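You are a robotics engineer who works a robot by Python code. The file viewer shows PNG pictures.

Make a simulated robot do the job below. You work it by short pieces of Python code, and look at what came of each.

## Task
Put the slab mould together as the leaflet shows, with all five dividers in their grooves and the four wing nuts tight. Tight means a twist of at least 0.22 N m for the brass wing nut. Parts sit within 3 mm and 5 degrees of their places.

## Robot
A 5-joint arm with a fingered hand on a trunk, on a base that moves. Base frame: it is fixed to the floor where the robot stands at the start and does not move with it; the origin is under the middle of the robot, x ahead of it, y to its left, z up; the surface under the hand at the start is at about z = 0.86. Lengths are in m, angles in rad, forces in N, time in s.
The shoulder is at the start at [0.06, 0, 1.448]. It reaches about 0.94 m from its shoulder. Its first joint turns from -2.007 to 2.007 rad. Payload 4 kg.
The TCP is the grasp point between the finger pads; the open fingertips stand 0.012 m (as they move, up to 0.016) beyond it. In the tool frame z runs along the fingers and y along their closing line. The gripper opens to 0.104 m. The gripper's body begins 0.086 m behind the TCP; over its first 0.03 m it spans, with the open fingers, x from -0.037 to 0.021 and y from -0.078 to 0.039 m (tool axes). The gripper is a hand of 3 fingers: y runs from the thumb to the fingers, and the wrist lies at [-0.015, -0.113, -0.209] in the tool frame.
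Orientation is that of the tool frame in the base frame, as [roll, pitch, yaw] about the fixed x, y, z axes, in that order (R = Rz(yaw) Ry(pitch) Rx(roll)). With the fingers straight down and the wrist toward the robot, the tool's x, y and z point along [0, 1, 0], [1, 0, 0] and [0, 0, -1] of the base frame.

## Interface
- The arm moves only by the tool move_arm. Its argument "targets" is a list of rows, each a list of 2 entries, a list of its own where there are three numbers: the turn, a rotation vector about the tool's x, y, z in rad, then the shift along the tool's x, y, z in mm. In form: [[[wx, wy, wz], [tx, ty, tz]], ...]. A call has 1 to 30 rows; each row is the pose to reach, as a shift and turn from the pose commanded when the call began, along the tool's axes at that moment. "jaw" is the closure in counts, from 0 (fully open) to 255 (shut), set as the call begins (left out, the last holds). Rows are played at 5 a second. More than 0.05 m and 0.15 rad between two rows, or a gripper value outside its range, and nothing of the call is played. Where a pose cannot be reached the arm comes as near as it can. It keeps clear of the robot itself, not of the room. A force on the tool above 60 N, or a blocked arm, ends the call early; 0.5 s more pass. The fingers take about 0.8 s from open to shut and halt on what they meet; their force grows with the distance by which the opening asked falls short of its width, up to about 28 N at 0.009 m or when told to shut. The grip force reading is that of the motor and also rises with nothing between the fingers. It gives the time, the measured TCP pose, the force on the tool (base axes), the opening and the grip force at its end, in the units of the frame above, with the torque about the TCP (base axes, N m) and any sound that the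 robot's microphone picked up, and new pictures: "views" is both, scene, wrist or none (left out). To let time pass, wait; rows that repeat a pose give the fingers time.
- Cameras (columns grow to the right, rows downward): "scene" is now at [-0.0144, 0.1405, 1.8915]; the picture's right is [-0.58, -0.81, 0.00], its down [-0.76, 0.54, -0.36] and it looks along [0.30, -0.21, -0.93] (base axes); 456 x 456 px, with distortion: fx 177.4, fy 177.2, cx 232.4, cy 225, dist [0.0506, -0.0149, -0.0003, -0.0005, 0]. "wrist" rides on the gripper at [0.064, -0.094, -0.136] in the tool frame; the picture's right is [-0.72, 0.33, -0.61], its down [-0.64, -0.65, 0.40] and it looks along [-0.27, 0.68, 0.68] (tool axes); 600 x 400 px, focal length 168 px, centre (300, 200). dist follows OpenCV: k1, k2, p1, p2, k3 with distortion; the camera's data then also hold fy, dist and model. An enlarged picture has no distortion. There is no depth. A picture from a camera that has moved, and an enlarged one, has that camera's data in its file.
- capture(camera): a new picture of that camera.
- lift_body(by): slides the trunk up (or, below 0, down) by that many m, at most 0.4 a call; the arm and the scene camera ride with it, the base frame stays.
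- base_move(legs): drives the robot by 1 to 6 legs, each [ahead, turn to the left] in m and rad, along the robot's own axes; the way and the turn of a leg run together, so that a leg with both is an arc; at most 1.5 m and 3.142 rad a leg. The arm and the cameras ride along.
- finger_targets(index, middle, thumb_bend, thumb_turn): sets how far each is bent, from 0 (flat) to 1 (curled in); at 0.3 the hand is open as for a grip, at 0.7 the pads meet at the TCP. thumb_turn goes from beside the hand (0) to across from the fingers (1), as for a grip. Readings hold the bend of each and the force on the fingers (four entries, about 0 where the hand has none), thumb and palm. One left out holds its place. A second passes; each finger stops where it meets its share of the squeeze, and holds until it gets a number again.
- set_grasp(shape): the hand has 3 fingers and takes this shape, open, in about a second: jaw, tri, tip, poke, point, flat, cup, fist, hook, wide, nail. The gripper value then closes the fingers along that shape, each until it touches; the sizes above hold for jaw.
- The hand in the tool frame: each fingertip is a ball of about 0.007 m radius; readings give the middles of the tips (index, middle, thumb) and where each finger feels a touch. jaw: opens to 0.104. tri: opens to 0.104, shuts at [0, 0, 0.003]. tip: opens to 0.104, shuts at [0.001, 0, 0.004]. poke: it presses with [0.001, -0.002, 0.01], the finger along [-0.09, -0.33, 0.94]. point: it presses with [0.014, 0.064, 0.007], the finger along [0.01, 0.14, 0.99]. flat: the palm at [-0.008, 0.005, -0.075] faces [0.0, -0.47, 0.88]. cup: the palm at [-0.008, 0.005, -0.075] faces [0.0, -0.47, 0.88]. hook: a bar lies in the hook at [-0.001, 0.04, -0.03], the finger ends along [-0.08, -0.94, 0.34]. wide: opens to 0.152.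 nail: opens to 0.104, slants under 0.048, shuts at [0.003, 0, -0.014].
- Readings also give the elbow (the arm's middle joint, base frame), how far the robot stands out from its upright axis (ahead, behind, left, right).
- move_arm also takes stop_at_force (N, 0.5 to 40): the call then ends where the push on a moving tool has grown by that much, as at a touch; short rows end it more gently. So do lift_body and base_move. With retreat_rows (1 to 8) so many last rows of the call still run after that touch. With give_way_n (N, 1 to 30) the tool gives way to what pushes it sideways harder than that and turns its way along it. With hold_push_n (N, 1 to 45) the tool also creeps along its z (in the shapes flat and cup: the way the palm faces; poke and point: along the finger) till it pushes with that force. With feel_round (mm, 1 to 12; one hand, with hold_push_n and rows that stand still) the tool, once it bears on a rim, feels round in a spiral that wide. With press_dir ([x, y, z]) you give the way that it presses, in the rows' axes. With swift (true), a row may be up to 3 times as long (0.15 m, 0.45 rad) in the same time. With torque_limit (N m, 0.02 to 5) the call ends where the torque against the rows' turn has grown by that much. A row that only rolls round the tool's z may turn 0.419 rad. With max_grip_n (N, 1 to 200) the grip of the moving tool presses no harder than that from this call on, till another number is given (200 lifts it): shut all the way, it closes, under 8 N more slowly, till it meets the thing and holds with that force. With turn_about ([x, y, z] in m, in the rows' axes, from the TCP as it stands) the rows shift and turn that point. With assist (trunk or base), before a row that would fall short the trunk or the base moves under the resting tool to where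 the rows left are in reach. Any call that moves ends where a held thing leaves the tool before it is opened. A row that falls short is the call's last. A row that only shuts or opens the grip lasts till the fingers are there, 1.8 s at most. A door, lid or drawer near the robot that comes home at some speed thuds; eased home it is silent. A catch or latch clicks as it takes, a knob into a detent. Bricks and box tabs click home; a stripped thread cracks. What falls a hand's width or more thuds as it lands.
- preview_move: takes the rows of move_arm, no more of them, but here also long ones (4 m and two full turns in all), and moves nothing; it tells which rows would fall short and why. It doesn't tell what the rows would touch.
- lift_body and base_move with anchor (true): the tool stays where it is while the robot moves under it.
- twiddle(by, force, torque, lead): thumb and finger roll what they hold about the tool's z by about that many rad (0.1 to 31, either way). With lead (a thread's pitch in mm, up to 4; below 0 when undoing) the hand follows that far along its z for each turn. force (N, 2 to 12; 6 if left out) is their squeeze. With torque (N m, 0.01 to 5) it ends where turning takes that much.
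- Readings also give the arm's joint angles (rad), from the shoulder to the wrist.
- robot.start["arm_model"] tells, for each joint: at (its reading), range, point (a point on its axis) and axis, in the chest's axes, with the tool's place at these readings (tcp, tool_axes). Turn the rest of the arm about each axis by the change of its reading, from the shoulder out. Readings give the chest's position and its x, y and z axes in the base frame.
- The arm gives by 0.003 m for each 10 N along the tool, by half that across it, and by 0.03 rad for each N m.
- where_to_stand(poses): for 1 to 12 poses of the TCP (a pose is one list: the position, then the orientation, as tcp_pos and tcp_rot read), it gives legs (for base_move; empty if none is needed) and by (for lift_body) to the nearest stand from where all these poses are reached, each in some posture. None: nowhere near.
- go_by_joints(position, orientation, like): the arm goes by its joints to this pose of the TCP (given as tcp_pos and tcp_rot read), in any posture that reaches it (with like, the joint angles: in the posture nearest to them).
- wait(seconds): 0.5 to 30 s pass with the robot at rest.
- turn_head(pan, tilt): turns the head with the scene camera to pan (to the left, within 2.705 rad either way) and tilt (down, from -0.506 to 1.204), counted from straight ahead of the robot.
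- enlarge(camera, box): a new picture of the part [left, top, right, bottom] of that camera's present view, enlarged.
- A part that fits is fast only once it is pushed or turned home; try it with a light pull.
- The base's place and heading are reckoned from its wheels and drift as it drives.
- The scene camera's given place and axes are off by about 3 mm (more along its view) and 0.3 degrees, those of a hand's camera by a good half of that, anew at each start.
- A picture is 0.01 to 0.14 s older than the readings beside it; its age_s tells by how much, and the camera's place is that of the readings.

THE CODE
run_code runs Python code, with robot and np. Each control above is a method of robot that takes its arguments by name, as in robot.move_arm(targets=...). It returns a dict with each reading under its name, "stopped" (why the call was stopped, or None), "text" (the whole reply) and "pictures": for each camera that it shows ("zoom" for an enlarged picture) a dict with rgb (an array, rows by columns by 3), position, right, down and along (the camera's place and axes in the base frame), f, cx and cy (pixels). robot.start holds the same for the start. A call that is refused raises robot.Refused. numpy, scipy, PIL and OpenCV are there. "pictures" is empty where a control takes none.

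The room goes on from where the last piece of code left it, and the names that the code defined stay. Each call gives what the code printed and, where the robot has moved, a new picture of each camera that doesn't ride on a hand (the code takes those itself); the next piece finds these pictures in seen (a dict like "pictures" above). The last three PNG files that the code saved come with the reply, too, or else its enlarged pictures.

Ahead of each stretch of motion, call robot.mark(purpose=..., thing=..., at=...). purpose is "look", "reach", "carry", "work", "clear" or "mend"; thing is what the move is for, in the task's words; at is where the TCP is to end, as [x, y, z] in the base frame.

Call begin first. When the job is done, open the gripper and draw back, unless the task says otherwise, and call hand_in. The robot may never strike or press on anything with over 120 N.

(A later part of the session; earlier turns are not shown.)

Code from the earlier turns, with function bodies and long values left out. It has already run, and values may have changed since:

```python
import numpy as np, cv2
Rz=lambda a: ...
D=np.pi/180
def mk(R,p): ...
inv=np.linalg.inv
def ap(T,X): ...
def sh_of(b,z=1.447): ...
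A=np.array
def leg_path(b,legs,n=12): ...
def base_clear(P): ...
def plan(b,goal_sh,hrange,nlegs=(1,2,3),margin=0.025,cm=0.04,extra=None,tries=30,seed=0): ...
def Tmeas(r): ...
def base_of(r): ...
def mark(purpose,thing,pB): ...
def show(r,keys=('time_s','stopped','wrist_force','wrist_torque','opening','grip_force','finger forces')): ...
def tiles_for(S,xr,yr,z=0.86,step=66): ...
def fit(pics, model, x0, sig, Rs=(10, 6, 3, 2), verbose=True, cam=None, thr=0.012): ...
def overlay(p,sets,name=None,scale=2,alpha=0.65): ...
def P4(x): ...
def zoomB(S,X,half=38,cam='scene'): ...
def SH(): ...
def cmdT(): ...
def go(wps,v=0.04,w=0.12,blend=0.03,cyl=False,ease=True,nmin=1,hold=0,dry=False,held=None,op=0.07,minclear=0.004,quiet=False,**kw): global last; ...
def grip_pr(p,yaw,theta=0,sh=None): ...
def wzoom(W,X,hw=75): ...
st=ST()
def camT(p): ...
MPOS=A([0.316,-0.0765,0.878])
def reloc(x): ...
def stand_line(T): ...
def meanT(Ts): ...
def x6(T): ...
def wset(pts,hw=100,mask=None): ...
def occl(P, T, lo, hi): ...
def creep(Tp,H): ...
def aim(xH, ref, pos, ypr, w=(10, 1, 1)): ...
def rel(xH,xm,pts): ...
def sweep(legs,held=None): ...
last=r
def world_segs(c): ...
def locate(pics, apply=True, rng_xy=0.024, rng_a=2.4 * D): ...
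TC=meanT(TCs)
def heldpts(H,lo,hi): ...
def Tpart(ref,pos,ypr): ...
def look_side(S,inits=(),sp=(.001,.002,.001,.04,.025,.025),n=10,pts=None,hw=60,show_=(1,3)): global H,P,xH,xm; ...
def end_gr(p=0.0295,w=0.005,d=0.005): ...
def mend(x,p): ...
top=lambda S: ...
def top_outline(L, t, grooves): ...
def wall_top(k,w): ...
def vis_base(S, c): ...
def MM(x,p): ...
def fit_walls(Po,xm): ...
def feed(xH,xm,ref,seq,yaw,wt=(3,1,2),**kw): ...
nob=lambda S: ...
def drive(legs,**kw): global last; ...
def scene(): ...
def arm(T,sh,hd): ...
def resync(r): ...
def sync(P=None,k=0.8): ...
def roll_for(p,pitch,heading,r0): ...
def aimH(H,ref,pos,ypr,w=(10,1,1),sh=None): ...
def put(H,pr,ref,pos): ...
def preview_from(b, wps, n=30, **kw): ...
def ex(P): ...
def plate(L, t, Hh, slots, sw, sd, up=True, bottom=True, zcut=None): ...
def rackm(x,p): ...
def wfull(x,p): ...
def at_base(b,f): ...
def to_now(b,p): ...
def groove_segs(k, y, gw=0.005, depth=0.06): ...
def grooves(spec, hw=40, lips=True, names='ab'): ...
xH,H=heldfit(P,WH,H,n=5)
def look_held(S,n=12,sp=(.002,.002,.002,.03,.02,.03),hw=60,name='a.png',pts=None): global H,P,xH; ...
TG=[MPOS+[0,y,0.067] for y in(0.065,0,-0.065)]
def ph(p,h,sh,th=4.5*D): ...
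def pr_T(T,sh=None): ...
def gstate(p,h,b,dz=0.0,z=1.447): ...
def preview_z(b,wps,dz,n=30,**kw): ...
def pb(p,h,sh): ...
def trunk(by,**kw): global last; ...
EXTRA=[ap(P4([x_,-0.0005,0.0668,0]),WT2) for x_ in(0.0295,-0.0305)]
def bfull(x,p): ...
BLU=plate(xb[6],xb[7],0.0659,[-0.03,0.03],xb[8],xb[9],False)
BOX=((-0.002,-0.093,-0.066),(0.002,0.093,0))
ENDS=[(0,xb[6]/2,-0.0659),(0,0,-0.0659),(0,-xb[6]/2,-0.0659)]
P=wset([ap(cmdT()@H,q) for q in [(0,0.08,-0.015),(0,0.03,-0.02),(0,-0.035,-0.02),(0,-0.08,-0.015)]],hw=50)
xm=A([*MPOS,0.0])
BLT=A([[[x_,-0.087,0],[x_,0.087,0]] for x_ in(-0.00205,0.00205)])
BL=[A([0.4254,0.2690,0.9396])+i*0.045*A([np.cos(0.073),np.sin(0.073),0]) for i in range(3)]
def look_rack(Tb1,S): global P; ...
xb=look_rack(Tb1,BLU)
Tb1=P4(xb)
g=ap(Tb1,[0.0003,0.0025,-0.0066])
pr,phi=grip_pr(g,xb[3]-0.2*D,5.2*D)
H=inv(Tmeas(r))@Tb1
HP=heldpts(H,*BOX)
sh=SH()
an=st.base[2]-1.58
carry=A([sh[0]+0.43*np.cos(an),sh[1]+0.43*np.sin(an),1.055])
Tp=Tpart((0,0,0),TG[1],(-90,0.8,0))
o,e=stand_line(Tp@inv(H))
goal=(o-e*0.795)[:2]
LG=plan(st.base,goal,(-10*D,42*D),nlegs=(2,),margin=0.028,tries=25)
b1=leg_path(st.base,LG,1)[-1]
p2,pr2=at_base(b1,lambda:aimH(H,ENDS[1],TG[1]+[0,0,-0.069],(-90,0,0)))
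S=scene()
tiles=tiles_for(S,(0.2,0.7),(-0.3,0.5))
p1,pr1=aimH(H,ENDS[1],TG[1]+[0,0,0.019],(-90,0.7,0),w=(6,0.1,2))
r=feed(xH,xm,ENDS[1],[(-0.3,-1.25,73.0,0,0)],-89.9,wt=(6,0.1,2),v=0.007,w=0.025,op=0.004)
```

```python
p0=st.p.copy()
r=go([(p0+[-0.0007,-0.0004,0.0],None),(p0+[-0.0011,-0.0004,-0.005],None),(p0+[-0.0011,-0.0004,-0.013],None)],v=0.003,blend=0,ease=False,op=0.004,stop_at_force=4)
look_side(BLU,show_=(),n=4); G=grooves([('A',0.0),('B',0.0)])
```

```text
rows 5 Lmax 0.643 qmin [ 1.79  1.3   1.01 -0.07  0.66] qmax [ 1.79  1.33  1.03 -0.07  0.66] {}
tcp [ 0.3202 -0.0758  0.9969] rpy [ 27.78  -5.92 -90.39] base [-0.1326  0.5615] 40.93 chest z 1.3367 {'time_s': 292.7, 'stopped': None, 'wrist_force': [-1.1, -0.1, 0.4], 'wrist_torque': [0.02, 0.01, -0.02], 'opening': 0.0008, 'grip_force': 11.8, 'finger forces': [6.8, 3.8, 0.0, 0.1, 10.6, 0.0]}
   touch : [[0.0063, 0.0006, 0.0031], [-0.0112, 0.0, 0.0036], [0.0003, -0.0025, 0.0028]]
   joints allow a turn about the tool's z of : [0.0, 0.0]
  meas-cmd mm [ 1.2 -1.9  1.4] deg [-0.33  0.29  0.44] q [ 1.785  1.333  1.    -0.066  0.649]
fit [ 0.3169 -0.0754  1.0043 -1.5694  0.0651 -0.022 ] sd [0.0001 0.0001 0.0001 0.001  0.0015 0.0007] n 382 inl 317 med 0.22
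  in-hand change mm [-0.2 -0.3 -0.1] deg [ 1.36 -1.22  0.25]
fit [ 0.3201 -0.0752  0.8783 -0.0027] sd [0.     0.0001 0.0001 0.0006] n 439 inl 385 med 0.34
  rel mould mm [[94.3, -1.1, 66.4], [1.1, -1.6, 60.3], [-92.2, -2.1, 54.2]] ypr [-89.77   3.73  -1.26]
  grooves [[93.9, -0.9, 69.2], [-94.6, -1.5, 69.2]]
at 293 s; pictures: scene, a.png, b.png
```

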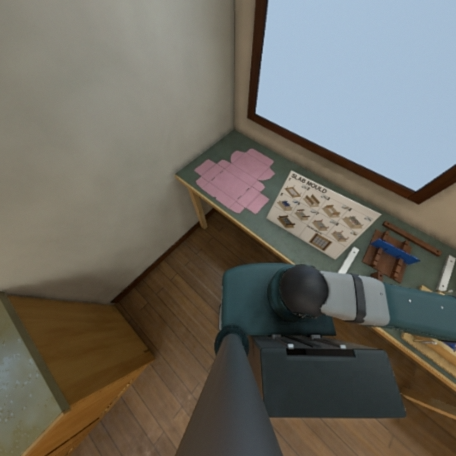

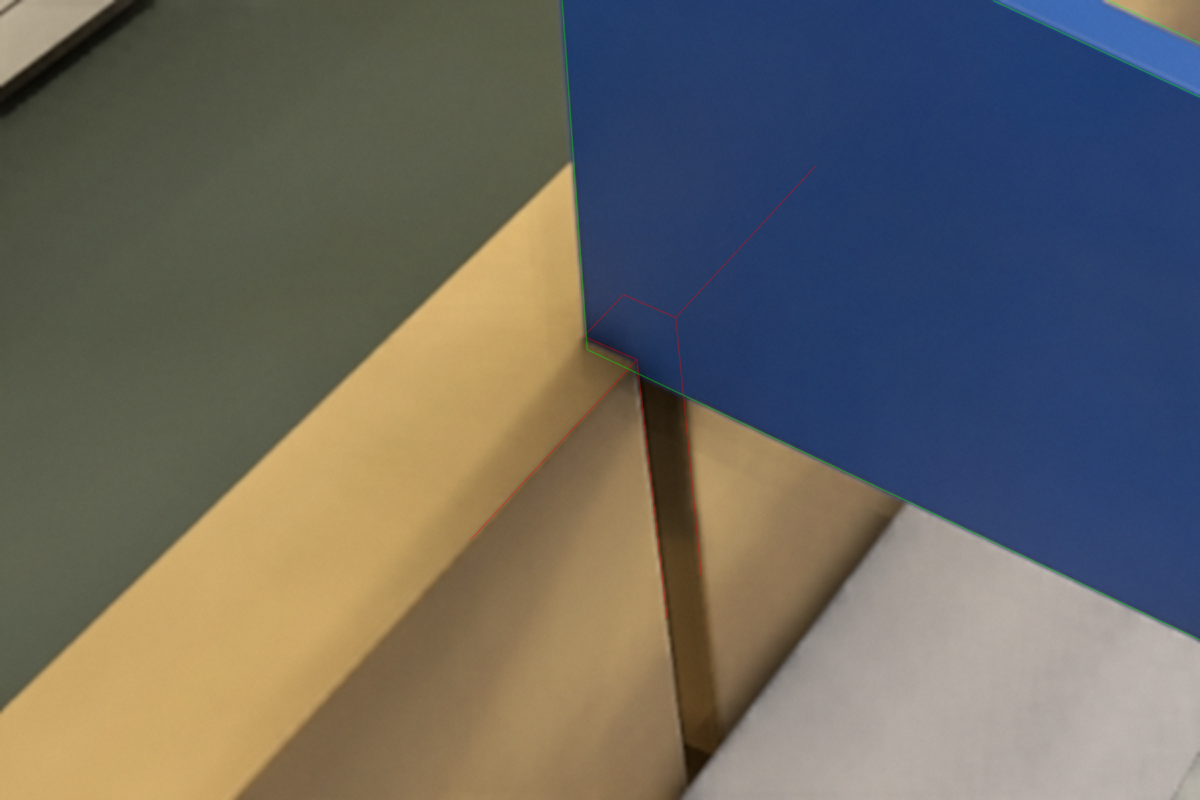

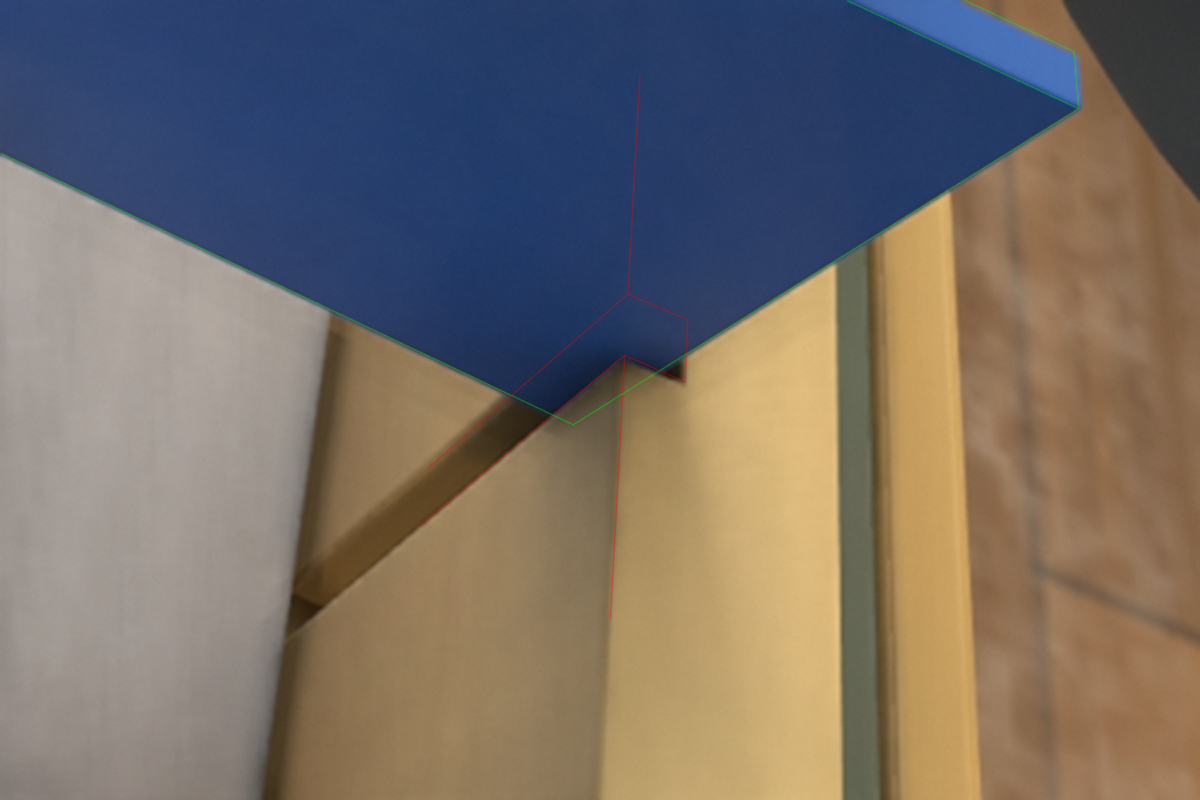

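```python
p1,pr1=aim(xH,ENDS[1],ap(P4(xm),A([-0.2,-1.2,55])/1000),(-90,0.8,-0.3),(0.1,3,2))
r=go([(p1,pr1)],v=0.002,w=0.02,blend=0,ease=False,op=0.004,stop_at_force=4)
look_side(BLU,show_=(),n=6,inits=[]); G=grooves([('A',0.0),('B',0.0)])
```

```text
aim [ 0.3206 -0.0743  0.9902] [2.307 0.608] part ypr [-87.85   0.8   -0.3 ]
rows 4 Lmax 0.651 qmin [ 1.78  1.34  0.95 -0.05  0.61] qmax [1.79 1.35 1.   0.   0.65] {}
tcp [ 0.3219 -0.0769  0.9907] rpy [ 25.02  -4.76 -88.35] base [-0.1324  0.5614] 40.94 chest z 1.3367 {'time_s': 293.9, 'stopped': None, 'wrist_force': [-0.5, -0.8, -0.6], 'wrist_torque': [0.01, -0.01, -0.01], 'opening': 0.0008, 'grip_force': 12.0, 'finger forces': [7.0, 3.9, 0.0, 0.0, 10.6, 0.0]}
   touch : [[0.0061, 0.001, 0.0032], [-0.0111, -0.0001, 0.004], [-0.0009, -0.0026, 0.0037]]
   joints allow a turn about the tool's z of : [0.0, 0.0]
  meas-cmd mm [ 1.4 -2.6  0.5] deg [-0.09  0.09  0.21] q [1.784 1.358 0.939 0.009 0.606]
fit [ 0.3182 -0.0761  1.0003 -1.5679  0.0103 -0.0162] sd [0.0001 0.0001 0.0001 0.0011 0.0017 0.0007] n 365 inl 290 med 0.24
  in-hand change mm [-0.4  0.2  0. ] deg [-0.46 -0.92 -1.66]
fit [ 0.3195 -0.0755  0.8796 -0.0017] sd [0.     0.0001 0.0001 0.0006] n 425 inl 360 med 0.37
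  rel mould mm [[92.8, -1.3, 55.8], [-0.6, -1.7, 54.8], [-94.1, -2.2, 53.8]] ypr [-89.73   0.59  -0.93]
  grooves [[93.7, -1.0, 69.2], [-94.9, -1.8, 69.2]]
at 294 s; pictures: scene, a.png, b.png
```

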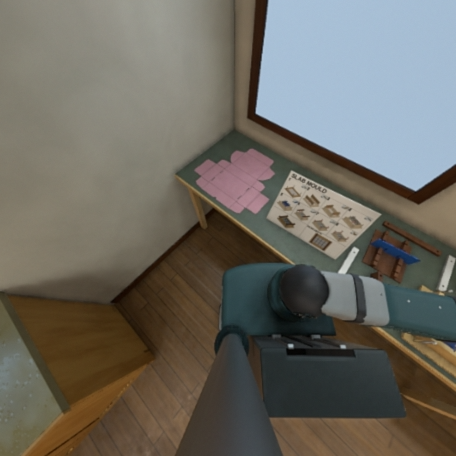

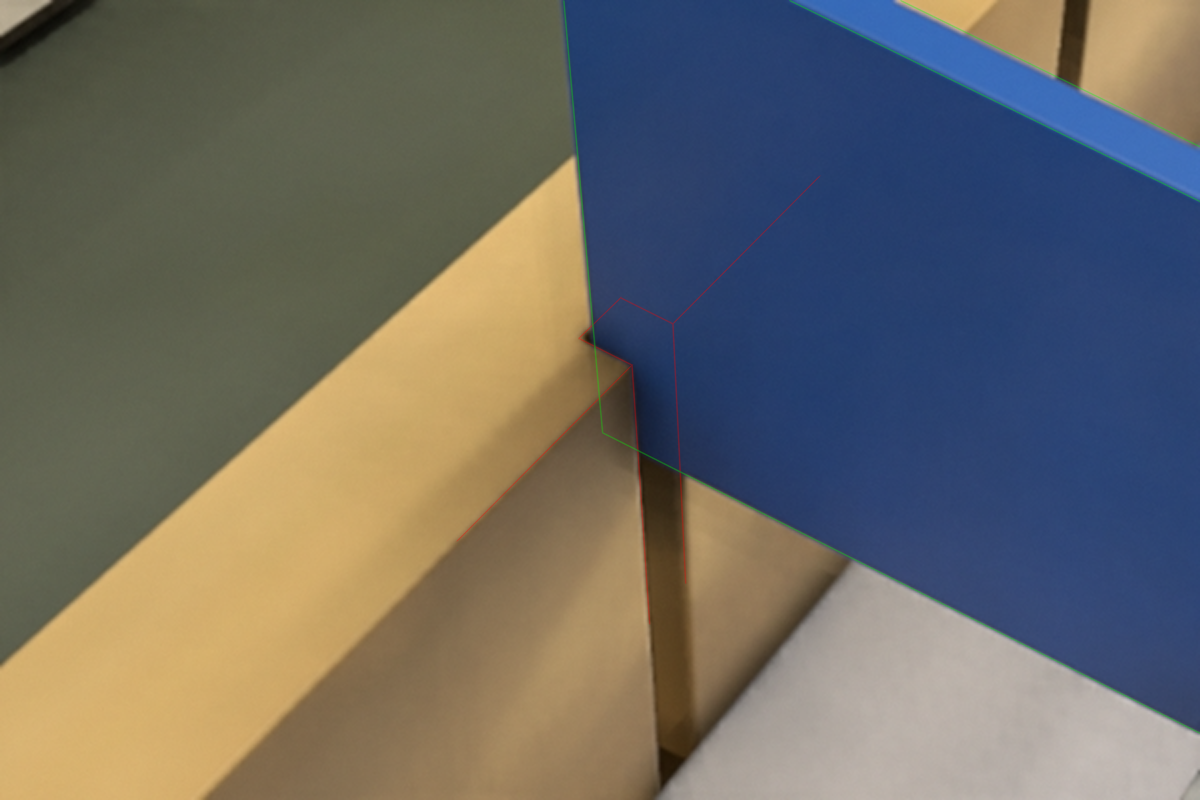

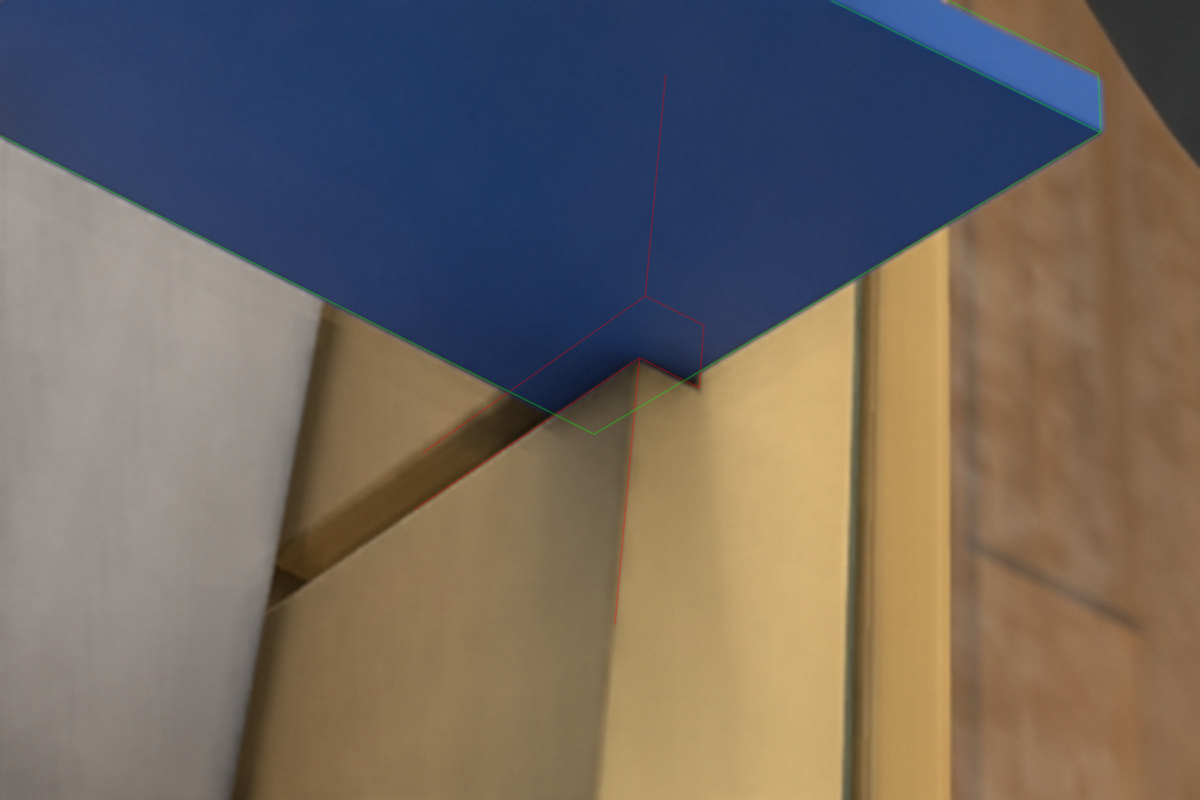

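```python
p0=st.p.copy(); mark('work','blue divider',p0+[0,0,-0.055])
r=go([(p0+[0.0006,-0.0005,-0.015],None),(p0+[0.0008,-0.0006,-0.0575],None)],v=0.0045,blend=0,ease=False,op=0.004,stop_at_force=6)
def look_seated():
    global P,xm
    P=wset([ap(cmdT()@H,q) for q in [(0,0.08,-0.015),(0,0.03,-0.02),(0,-0.035,-0.02),(0,-0.08,-0.015)]],hw=50)
    Tn=camT(P[0])@inv(TC)@H; xm=fit(occl(P[:1],Tn,*BOX),MM,xm,[.01,.01,.003,.02],(6,3,2)); rel(x6(Tn),xm,ENDS)
    for i,n in zip((0,1,4),'abc'): overlay(P[i],[MM(xm,P[0]),ap(Tn,BLU)],n+'.png',alpha=0.25)
look_seated()
```

```text
rows 13 Lmax 0.670 qmin [ 1.78  1.37  0.79 -0.    0.61] qmax [1.78 1.52 0.94 0.   0.61] {}
tcp [ 0.3233 -0.0783  0.9355] rpy [ 25.2   -4.96 -88.41] base [-0.1325  0.5625] 40.94 chest z 1.3372 {'time_s': 296.9, 'stopped': None, 'wrist_force': [-0.8, 1.8, 2.8], 'wrist_torque': [0.03, 0.02, -0.03], 'opening': 0.0009, 'grip_force': 12.2, 'finger forces': [7.1, 4.1, 0.1, 0.1, 11.2, 0.0]}
   touch : [[0.0061, 0.0002, 0.0035], [-0.0106, 0.0002, 0.0048], [-0.0008, -0.0021, 0.0031]]
   joints allow a turn about the tool's z of : [0.0, 0.0]
  meas-cmd mm [ 2.  -3.4  2.8] deg [-0.29 -0.09  0.14] q [1.784 1.527 0.768 0.01  0.606]
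fit [ 0.3198 -0.0756  0.879  -0.0005] sd [0.0001 0.0001 0.0001 0.0011] n 198 inl 186 med 0.29
  rel mould mm [[93.7, -2.7, 0.3], [0.2, -3.2, -0.8], [-93.2, -3.8, -2.0]] ypr [-89.66   0.69  -1.12]
at 297 s; pictures: scene, a.png, b.png, c.png
```

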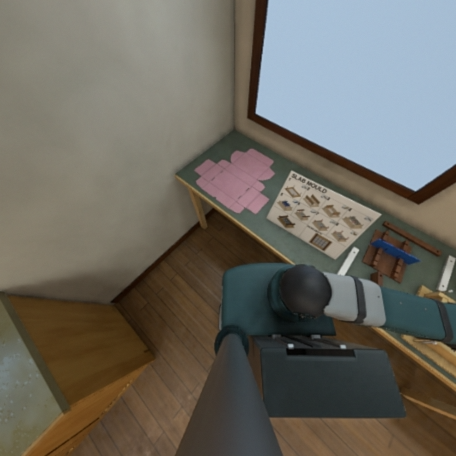

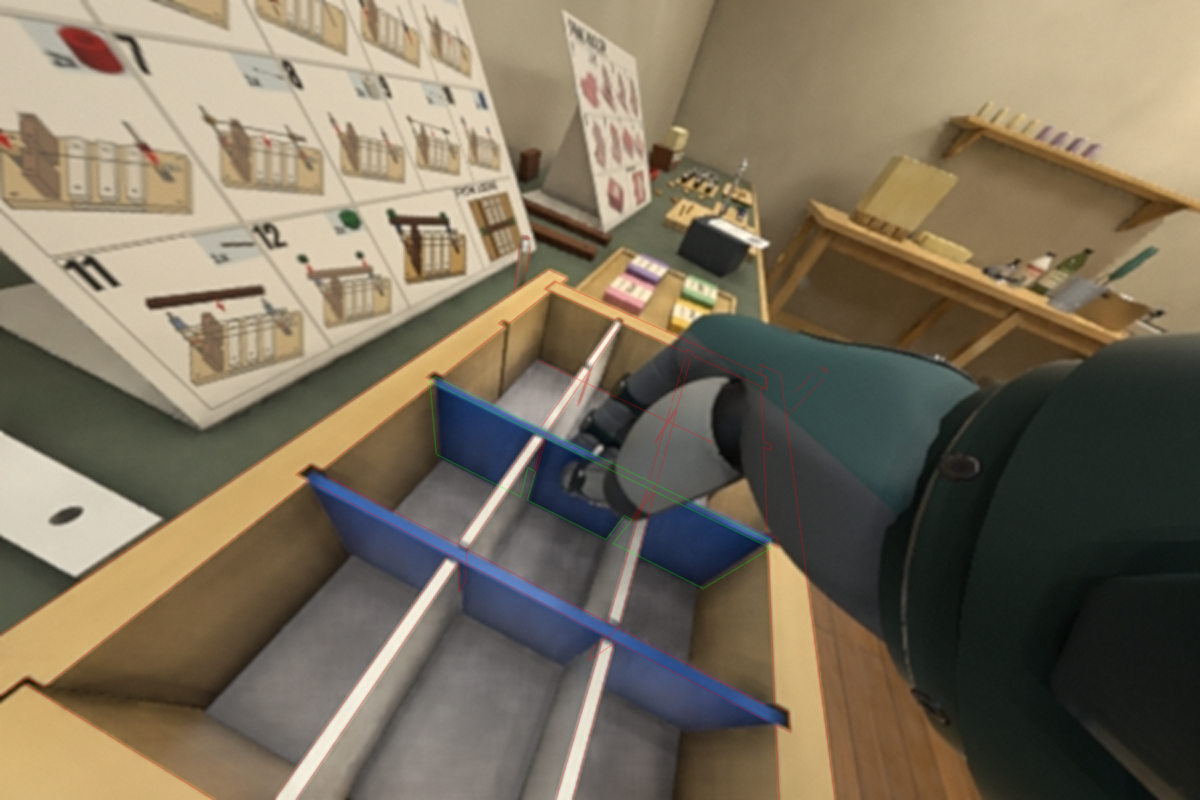

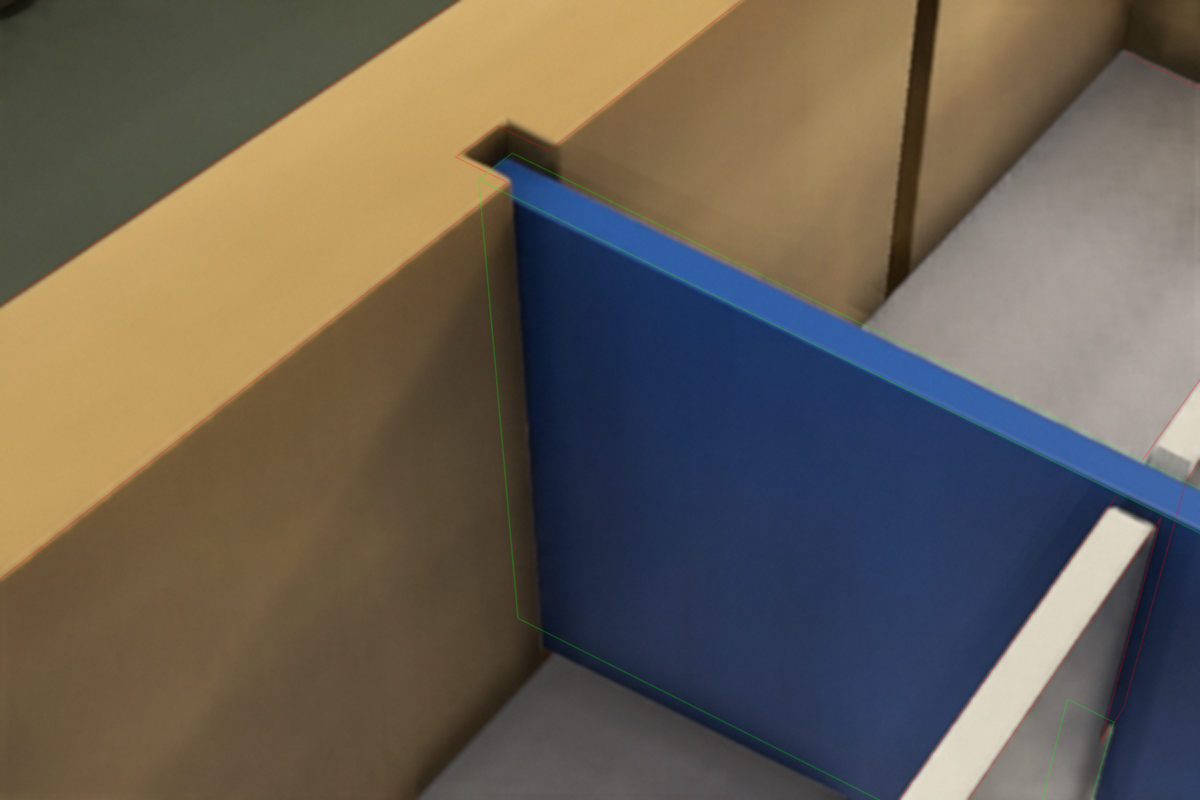

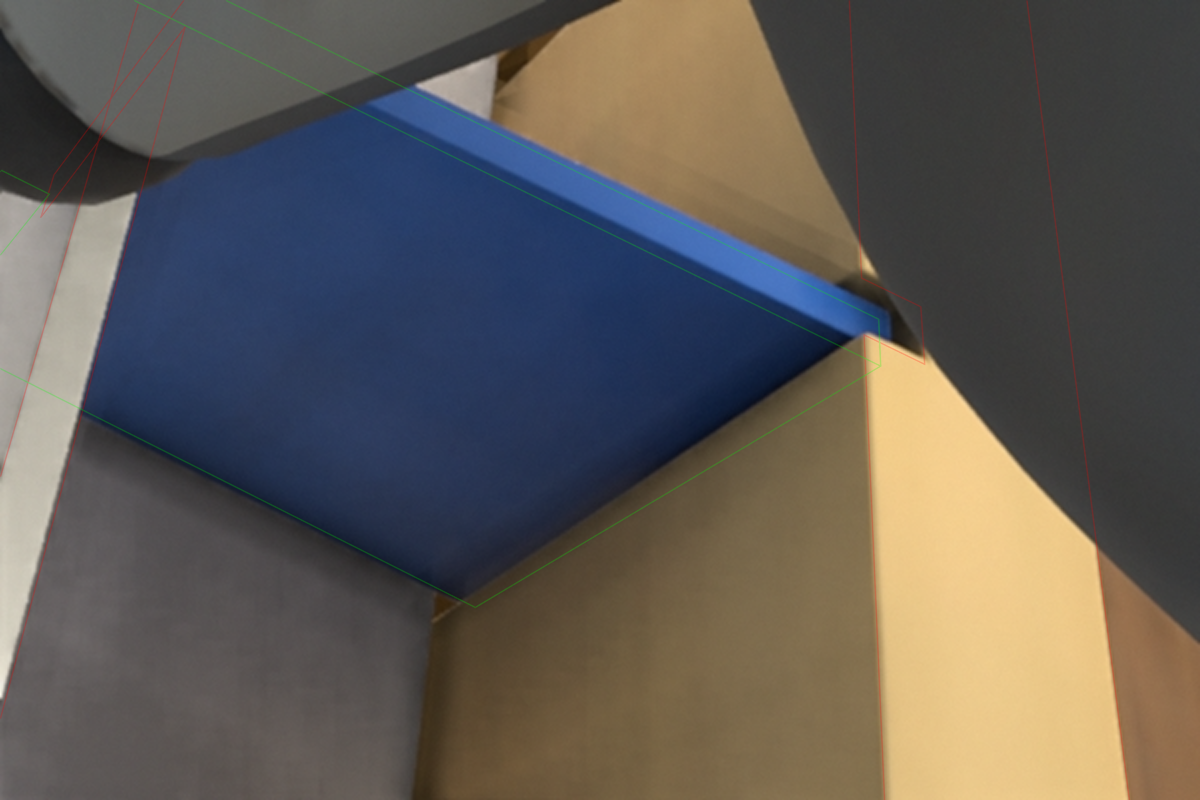

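```python
sync(P,0.5); M=reloc(xm); xm=A([*MPOS,0.0]); st.base=base_of(last)
EXTRA.append(ap(P4([-0.0003,-0.0012,0.0668,np.pi/2]),BLT))
mark('clear','blue divider',st.p+[0,0,0.135])
r=go([(st.p,None)],nmin=2,jaw=206,quiet=True)
r=trunk(0.137)
BAY=A([0.13,0.056,8*D]); g=BL[2]+[0,0.0025,0.034]
prn,phi=at_base(BAY,lambda:grip_pr(g,0.072-0.3*D,5.2*D)); print(prn,phi/D,at_base(BAY,lambda:grip_pr(TG[2]+[0.0025,0,-0.007],-90.3*D,5.2*D))[1]/D)
mark('reach','blue divider',g-[0,0,0.04])
sh=SH(); an=st.base[2]-1.6; carry=A([sh[0]+0.40*np.cos(an),sh[1]+0.40*np.sin(an),1.06])
r=go([(carry,prn)],v=0.045,op=0.02)
for n in (2,3):
    LG=plan(st.base,sh_of(BAY)[:2],(6*D,10*D),nlegs=(n,),margin=0.03,cm=0.03,tries=25)
    if LG is not None: print(leg_path(st.base,LG,4).round(3)); sweep(LG); globals()['LG%d'%n]=LG
```

```text
sync mm [ 1.1 -3.7  3.2]
tcp [ 0.3195 -0.0786  1.0699] rpy [ 25.02  -4.86 -88.37] base [-0.1343  0.5605] 40.96 chest z 1.4723 {'time_s': 300.5, 'stopped': None, 'wrist_force': [0.3, -0.3, 0.4], 'opening': 0.0204}
  meas-cmd mm [ 1.4 -0.9 -1.5] deg [-0.07  0.07  0.03] q [1.784 1.527 0.766 0.012 0.606]
[2.3175 0.551 ] 22.69599114847418 22.840862199294776
rows 11 Lmax 0.655 qmin [ 1.68  1.09  0.92 -1.16  0.55] qmax [ 1.78  1.46  2.35 -0.07  0.6 ] {}
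tcp [0.1612 0.2901 1.0593] rpy [ 22.45  -5.44 -79.81] base [-0.1345  0.5607] 40.96 chest z 1.4722 {'time_s': 303.2, 'stopped': None, 'wrist_force': [0.0, -0.5, -0.3], 'wrist_torque': [-0.04, -0.02, 0.01], 'opening': 0.0204, 'grip_force': 0.0, 'finger forces': [0.1, 0.0, 0.0, 0.1, 0.0, 0.0]}
   joints allow a turn about the tool's z of : [0.0, 0.0]
  meas-cmd mm [-0.8 -1.1 -0.7] deg [-0.27  0.2   0.2 ] q [ 1.681  1.133  2.349 -1.166  0.545]
legs [[-0.287, -1.183], [0.488, -0.696], [0.257, 1.269]] end [0.13  0.058] hd 6.0 clear 0.025 col 0.040 cost 9.3
[[-0.137  0.561  0.715]
 [-0.197  0.523  0.419]
 [-0.266  0.504  0.124]
 [-0.337  0.506 -0.172]
 [-0.405  0.528 -0.468]
 [-0.302  0.464 -0.642]
 [-0.211  0.383 -0.816]
 [-0.135  0.287 -0.99 ]
 [-0.077  0.179 -1.164]
 [-0.043  0.125 -0.847]
 [ 0.006  0.085 -0.53 ]
 [ 0.066  0.062 -0.213]
 [ 0.13   0.058  0.105]]
sweep {'mould leaflet': 0.257, 'splitter leaflet': 0.35, 'mailer leaflet': 0.432, 'wall': 0.483, 'frame': 0.59} hand ends [ 0.22  -0.335  1.06 ]
at 303 s; pictures: scene
```

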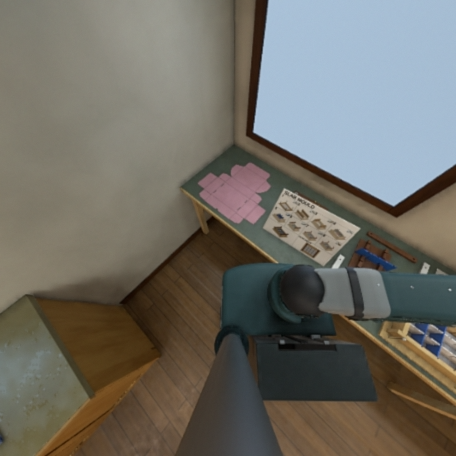

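```python
ENT=leg_path(BAY,[[-0.26,-0.95]],1)[-1]; print(ENT,ENT[2]/D,base_clear(leg_path(ENT,[[0.26,0.95]],10)))
LG=plan(st.base,sh_of(ENT)[:2],(ENT[2]-1.5*D,ENT[2]+1.5*D),nlegs=(2,),margin=0.05,tries=30,extra=lambda P:base_clear(P[8:])[0]-0.045); print(leg_path(st.base,LG,4).round(3)); assert sweep(LG)>0.1
r=drive(LG)
S=scene(); tiles=tiles_for(S,(0.2,0.7),(-0.6,0.5)); print(len(tiles)); M=locate(tiles); print(st.base,st.base[2]/D)
LG=plan(st.base,sh_of(BAY)[:2],(0*D,16*D),nlegs=(1,),margin=0.02,cm=0.02,tries=10)
```

```text
[-0.1064  0.1384 -0.8104] -46.43099053742821 (array([0.0834, 0.0821, 0.08  , 0.077 , 0.0733, 0.0688, 0.0635, 0.0574, 0.0506, 0.0431, 0.0349]), array([0.1848, 0.1776, 0.1691, 0.1596, 0.149 , 0.1375, 0.1252, 0.1122, 0.0985, 0.0733, 0.0352]))
legs [[-0.502, -1.037], [0.606, -0.514]] end [-0.105  0.139] hd -47.9 clear 0.027 col 0.181 cost 7.0
[[-0.137  0.561  0.715]
 [-0.241  0.492  0.456]
 [-0.359  0.452  0.196]
 [-0.484  0.444 -0.063]
 [-0.607  0.468 -0.322]
 [-0.467  0.411 -0.451]
 [-0.335  0.336 -0.579]
 [-0.214  0.245 -0.708]
 [-0.105  0.139 -0.837]]
sweep {'mould leaflet': 0.257, 'splitter leaflet': 0.498, 'mailer leaflet': 0.927, 'wall': 0.591, 'frame': 0.59} hand ends [-0.37  -0.164  1.06 ]
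  odometry minus plan mm [-4.3 -4.8] deg -1.16
tcp [-0.3712 -0.1629  1.0602] rpy [  22.56   -5.38 -168.77] base [-0.1052  0.1395] -47.93 chest z 1.4733 {'time_s': 309.8, 'stopped': None, 'wrist_force': [0.6, -0.1, 0.7], 'opening': 0.0204, 'grip_force': 0.0}
   cut short : leg 1
8
fit [-0.005   0.005  -0.0023] sd [0.0001 0.0001 0.0002] n 664 inl 504 med 0.34
  seen offset mm [-5.  5.] deg -0.13
[-0.1002  0.1345 -0.8342] -47.797001615872446
legs [[0.254, 1.0]] end [0.13  0.054] hd 9.5 clear 0.036 col 0.032 cost 2.8
at 310 s; pictures: scene, 909_zoom.png, 910_zoom.png, 911_zoom.png
```

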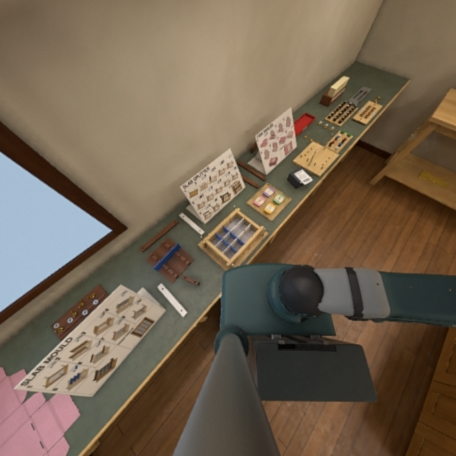

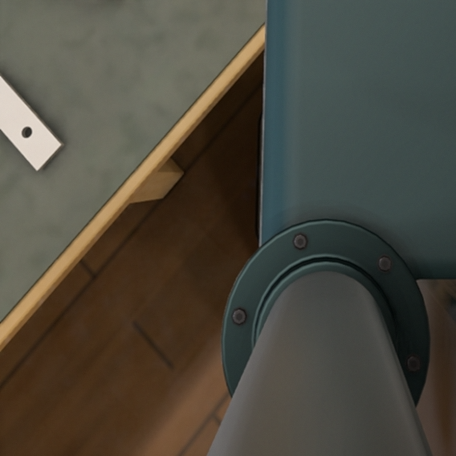

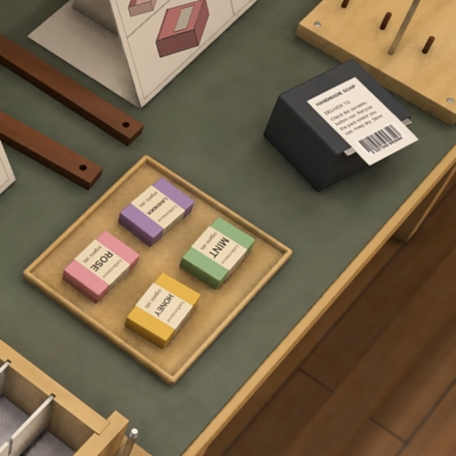

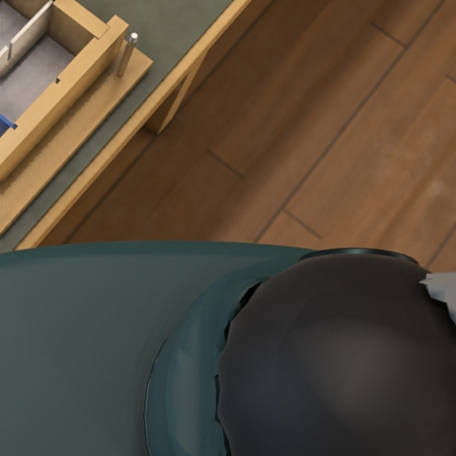

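```python
assert sweep(LG)>0.1
r=drive(LG)
S=scene(); tiles=tiles_for(S,(0.2,0.72),(-0.7,0.5)); print(len(tiles)); M=locate(tiles); print(st.base,st.base[2]/D,base_clear(A([st.base])),SH())
g=BL[2]+[0,0.0025,-0.007]
print(grip_pr(g,0.072-0.3*D,5.2*D)[1]/D,grip_pr(TG[2]+[0.0025,0,-0.007],-90.3*D,5.2*D)[1]/D)
z=zoomB(scene(),A([0.6,0.25,0.9])); overlay(z,[world_segs(z['position']),ap(mk(Rz(0.072),BL[2]),BLU)],'a.png',alpha=0.4);
```

```text
sweep {'mould leaflet': 0.663, 'splitter leaflet': 0.331, 'mailer leaflet': 0.416, 'wall': 0.465, 'frame': 0.713} hand ends [ 0.244 -0.332  1.06 ]
  odometry minus plan mm [ 0.6 -0.6] deg 0.85
tcp [ 0.2421 -0.332   1.0587] rpy [  22.33   -5.33 -111.23] base [0.1302 0.0545] 9.49 chest z 1.473 {'time_s': 312.6, 'stopped': None, 'wrist_force': [0.6, -0.1, -0.4], 'opening': 0.0204, 'grip_force': 0.1}
8
fit [-0.0041 -0.0011  0.0051] sd [0.0001 0.0001 0.0002] n 653 inl 475 med 0.32
  seen offset mm [-4.1 -1.1] deg 0.29
[0.1344 0.0555 0.1605] 9.197525691407492 (array([0.0345]), array([0.0281])) [0.1936 0.0651 1.473 ]
22.8943188242714 21.904149407816032
at 313 s; pictures: scene, a.png
```

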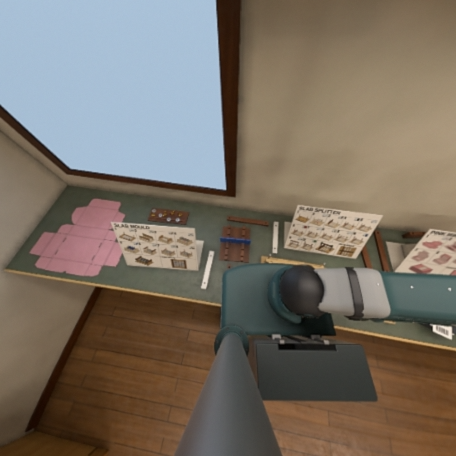

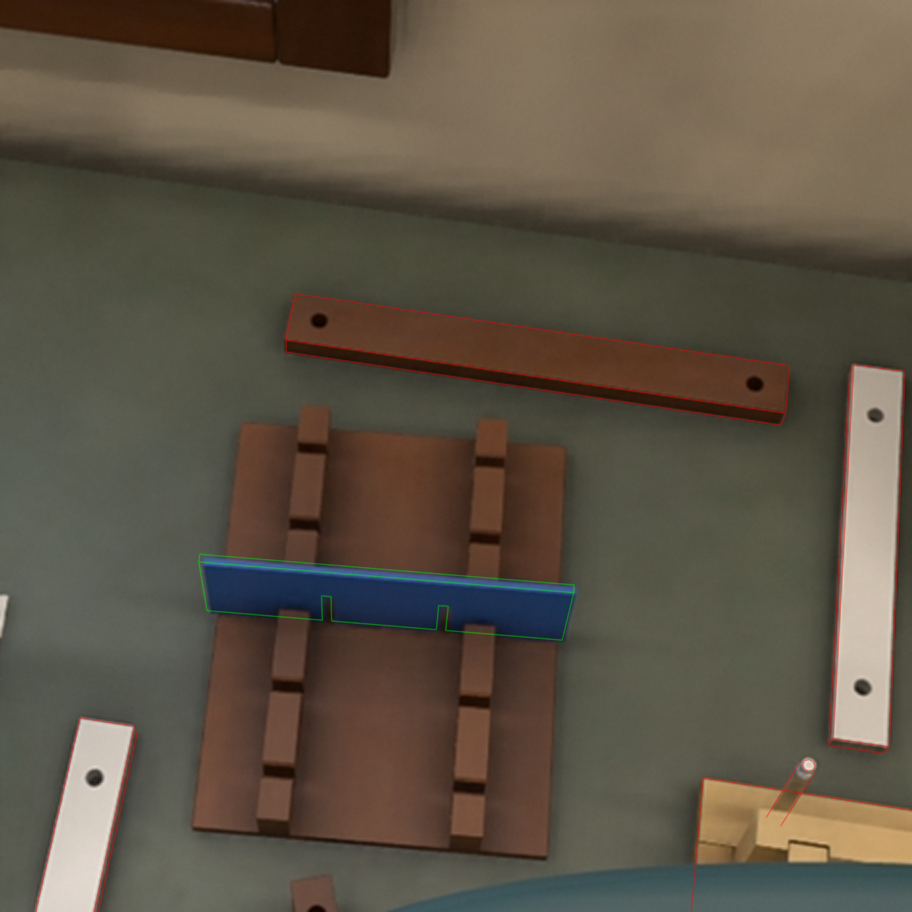

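```python
sh=SH()
def pol(an,r,z): return A([sh[0]+r*np.cos(an*D),sh[1]+r*np.sin(an*D),z])
Tb1=mk(Rz(0.072),BL[2]); g=ap(Tb1,[0,0.0025,0.032]); pr,phi=grip_pr(g,0.072-0.3*D,5.2*D)
q2=TG[2]+[0.0025,0,-0.007]; pr2,_=grip_pr(q2,-90.3*D,5.2*D); print(np.arctan2(*(q2-sh)[1::-1])/D,np.linalg.norm((q2-sh)[:2]))
preview_from(st.base,[(pol(-30,0.35,1.04),pr),(pol(20,0.38,1.02),pr),(g,pr),(g-[0,0,0.04],pr)])
# carry, from the lifted pose on
for rr_ in (0.30,0.33):
    preview_from(st.base,[(pol(30,0.38,1.04),pr),(pol(-5,rr_+0.02,1.043),pr),(pol(-45,rr_,1.043),pr2),(q2+[0,0,0.088],pr2)],n=30)
    preview_from(st.base,[(pol(-50,rr_,1.043),pr2),(q2+[0,0,0.088],pr2),(q2,pr2)],n=30)
```

```text
-58.844186300242214 0.2414432597909613
rows 21 Lmax 0.430 qmin [-0.34  1.14  2.03 -1.35  0.55] qmax [ 1.58  1.54  2.4  -1.18  0.56] {'splitter leaflet': 0.04}
   every row is in reach
rows 30 Lmax 0.339 qmin [-0.26  1.14  2.34 -1.73  0.53] qmax [ 1.58  1.53  2.53 -1.17  0.56] {'splitter leaflet': 0.026}
   would fall short: row 26, 27, 28, 29, 30 (row 26: the arm would meet the robot's body; short by 0.015 m and 0.052 rad; another posture of the arm reaches the last pose; with assist the robot looks for a place from which the rows are in reach)
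   at [ 0.449 -0.103  1.043  2.321  0.54 ]
rows 10 Lmax 0.367 qmin [ 1.15  1.15  2.25 -1.73  0.53] qmax [ 1.59  1.75  2.52 -1.21  0.55] {}
   every row is in reach
rows 30 Lmax 0.339 qmin [-0.24  1.14  2.34 -1.73  0.53] qmax [ 1.58  1.53  2.53 -1.17  0.56] {'splitter leaflet': 0.027}
   every row is in reach
rows 11 Lmax 0.367 qmin [ 1.13  1.15  2.25 -1.73  0.53] qmax [ 1.59  1.75  2.52 -1.2   0.55] {}
   every row is in reach
at 313 s; pictures: scene
```

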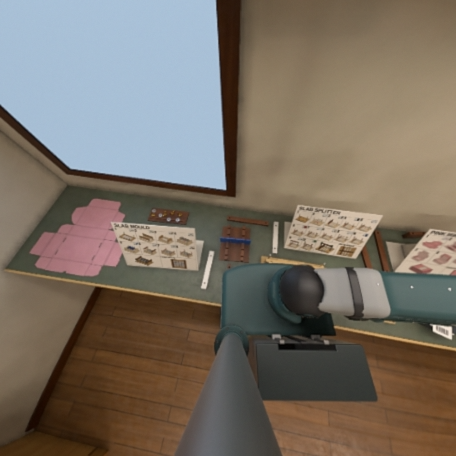

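```python
r=go([(pol(-30,0.35,1.04),pr),(pol(20,0.38,1.02),pr),(g,pr)],v=0.048,w=0.135,cyl=True,blend=0.04,op=0.02)
xb=look_rack(Tb1,BLU)
```

```text
rows 18 Lmax 0.396 qmin [-0.34  1.14  2.15 -1.34  0.55] qmax [ 1.63  1.43  2.4  -1.17  0.56] {'splitter leaflet': 0.057}
tcp [0.5108 0.277  0.9707] rpy [22.66 -4.9   4.13] base [0.1334 0.0549] 9.18 chest z 1.4724 {'time_s': 316.5, 'stopped': None, 'wrist_force': [0.3, 0.0, 0.0], 'wrist_torque': [-0.01, -0.02, 0.0], 'opening': 0.0204, 'grip_force': 0.0, 'finger forces': [0.0, 0.1, 0.0, 0.1, 0.0, 0.0]}
   joints allow a turn about the tool's z of : [0.0, 0.0]
  meas-cmd mm [-4.2 -1.  -0.9] deg [-0.26  0.28  0.28] q [-0.347  1.424  2.152 -1.255  0.555]
scores [21, 21, 21, 21, 21, 20, 20, 20]
fit [0.5165 0.2737 0.9404 0.0716] sd [0.0007 0.0007 0.0012 0.0055] n 27 inl 27 med 0.28
fit [0.5159 0.2737 0.9409 0.0713] sd [0.0001 0.     0.0001 0.0003] n 311 inl 294 med 0.18
at 317 s; pictures: scene, a.png
```

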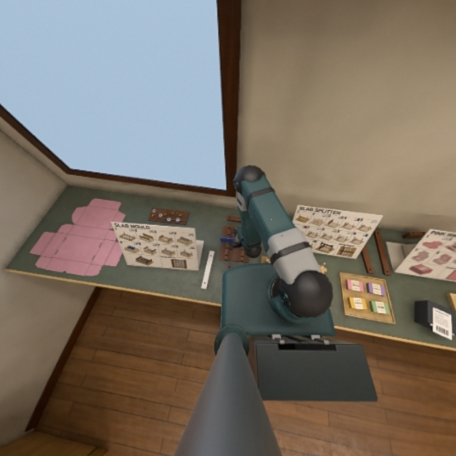

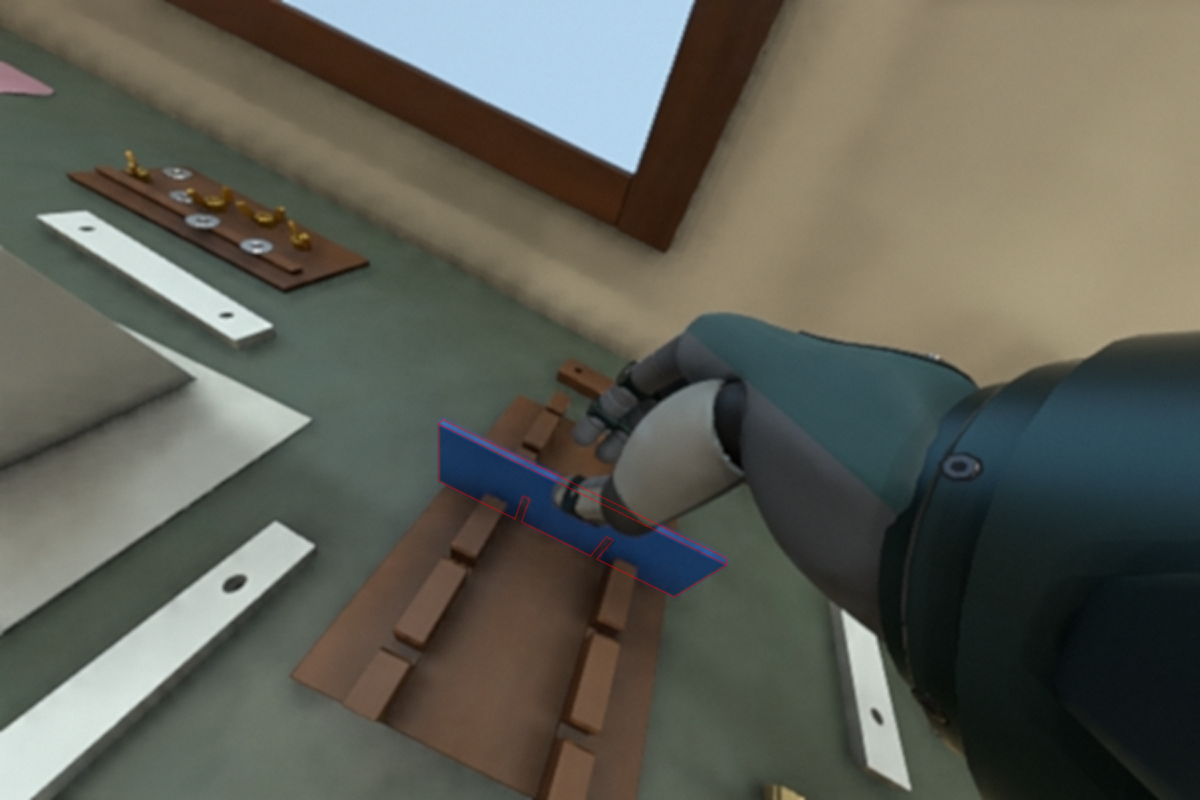

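```python
TRAYV3=[wzoom(P[0],A([0.64,y_,0.87]),25) for y_ in(0.68,0.74,0.81)]
Tb1=P4(xb); sync(P,0.7); st.base=base_of(last); sh=SH()
g=ap(Tb1,[0.0003,0.0025,-0.0068]); pr,phi=grip_pr(g,xb[3]-0.3*D,5.4*D); print(g,phi/D)
r=go([(g+[0,0,0.018],pr),(g,pr)],v=0.016,blend=0.006,op=0.02)
r=go([(st.p,None)],jaw=255,max_grip_n=12,quiet=True); show(r)
H=inv(meanT([Tmeas(r),cmdT()]))@Tb1; HP=heldpts(H,*BOX)
mark('carry','blue divider',TG[2])
p1,pr1=aimH(H,ENDS[1],TG[2]+[0,0,0.02],(-90,0.5,0),w=(6,0.1,2))
wps=[(st.p+[0,0,0.045],None),(pol(31,0.38,1.035),None),(pol(-5,0.35,1.044),None),(pol(-46,0.33,1.044),pr1),(p1+[0.015,-0.025,0.018],pr1),(p1,pr1)]
r=go(wps,v=0.036,w=0.1,cyl=True,blend=0.015,held=HP,op=0.004)
look_side(BLU,show_=(0,),n=8)
G=grooves([('A',-0.065),('B',0.065)],names='bc')
```

```text
sync mm [-3.8 -0.6 -0.2]
[0.516  0.2762 0.9341] 22.72831619535809
rows 4 Lmax 0.428 qmin [-0.34  1.44  2.04 -1.26  0.55] qmax [-0.34  1.53  2.13 -1.26  0.55] {}
tcp [0.5137 0.2774 0.9326] rpy [22.74 -5.48  3.82] base [0.1335 0.0547] 9.19 chest z 1.4723 {'time_s': 317.8, 'stopped': None, 'wrist_force': [-0.4, 0.1, 1.2], 'wrist_torque': [-0.01, 0.0, -0.04], 'opening': 0.0204, 'grip_force': 0.2, 'finger forces': [0.0, 0.0, 0.0, 0.1, 0.0, 0.1]}
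   joints allow a turn about the tool's z of : [0.0, 0.0]
  meas-cmd mm [-2.3  1.2 -1.5] deg [ 0.02 -0.08  0.04] q [-0.342  1.538  2.033 -1.257  0.55 ]
tcp [0.514  0.2777 0.9326] rpy [22.74 -5.48  3.94] base [0.1336 0.0549] 9.18 chest z 1.4723 {'time_s': 319.1, 'stopped': None, 'wrist_force': [-0.2, 0.3, 0.3], 'wrist_torque': [0.01, -0.03, 0.01], 'opening': 0.0015, 'grip_force': 12.1, 'finger forces': [5.8, 3.5, 0.0, 0.0, 9.4, 0.1]}
   mean force : [0.04, -0.13, 0.23]
   touch : [[0.0062, 0.002, 0.0026], [-0.0114, 0.0009, 0.0028], [0.0003, -0.0014, 0.0027]]
   joints allow a turn about the tool's z of : [0.0, 0.0]
aim [ 0.3196 -0.1408  1.0233] [2.316 0.543] part ypr [-90.    -0.29  -0.  ]
rows 22 Lmax 0.416 qmin [-0.34  1.23  2.08 -1.74  0.54] qmax [ 1.31  1.54  2.53 -1.26  0.55] {'splitter leaflet': 0.028}
tcp [ 0.3179 -0.1407  1.0212] rpy [ 22.51  -5.38 -90.48] base [0.1333 0.0546] 9.19 chest z 1.4724 {'time_s': 323.9, 'stopped': None, 'wrist_force': [0.2, 0.2, -0.4], 'wrist_torque': [0.02, -0.01, -0.02], 'opening': 0.0011, 'grip_force': 12.1, 'finger forces': [6.6, 3.9, 0.1, 0.1, 10.4, 0.1]}
   touch : [[0.0066, 0.0019, 0.0032], [-0.011, 0.0012, 0.0025], [0.0003, -0.0026, 0.0029]]
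   joints allow a turn about the tool's z of : [0.0, 0.0]
  meas-cmd mm [-1.7  0.1 -2.1] deg [ 0.06 -0.06 -0.28] q [ 1.311  1.55   2.51  -1.744  0.546]
fit [ 0.3114 -0.1421  1.0293 -1.5822  0.0022 -0.0099] sd [0.0001 0.0001 0.0001 0.0008 0.0013 0.0007] n 381 inl 326 med 0.18
  in-hand change mm [-0.8 -1.6 -0.1] deg [ 0.4  -0.67 -0.33]
fit [ 0.3179 -0.075   0.8796 -0.0071] sd [0.0001 0.0001 0.0001 0.0008] n 344 inl 230 med 0.59
  rel mould mm [[87.5, -68.2, 84.0], [-5.9, -67.8, 83.8], [-99.4, -67.4, 83.6]] ypr [-90.25   0.12  -0.57]
  grooves [[93.3, -65.5, 69.2], [-94.2, -65.6, 69.2]]
at 324 s; pictures: scene, a.png, b.png, c.png
```

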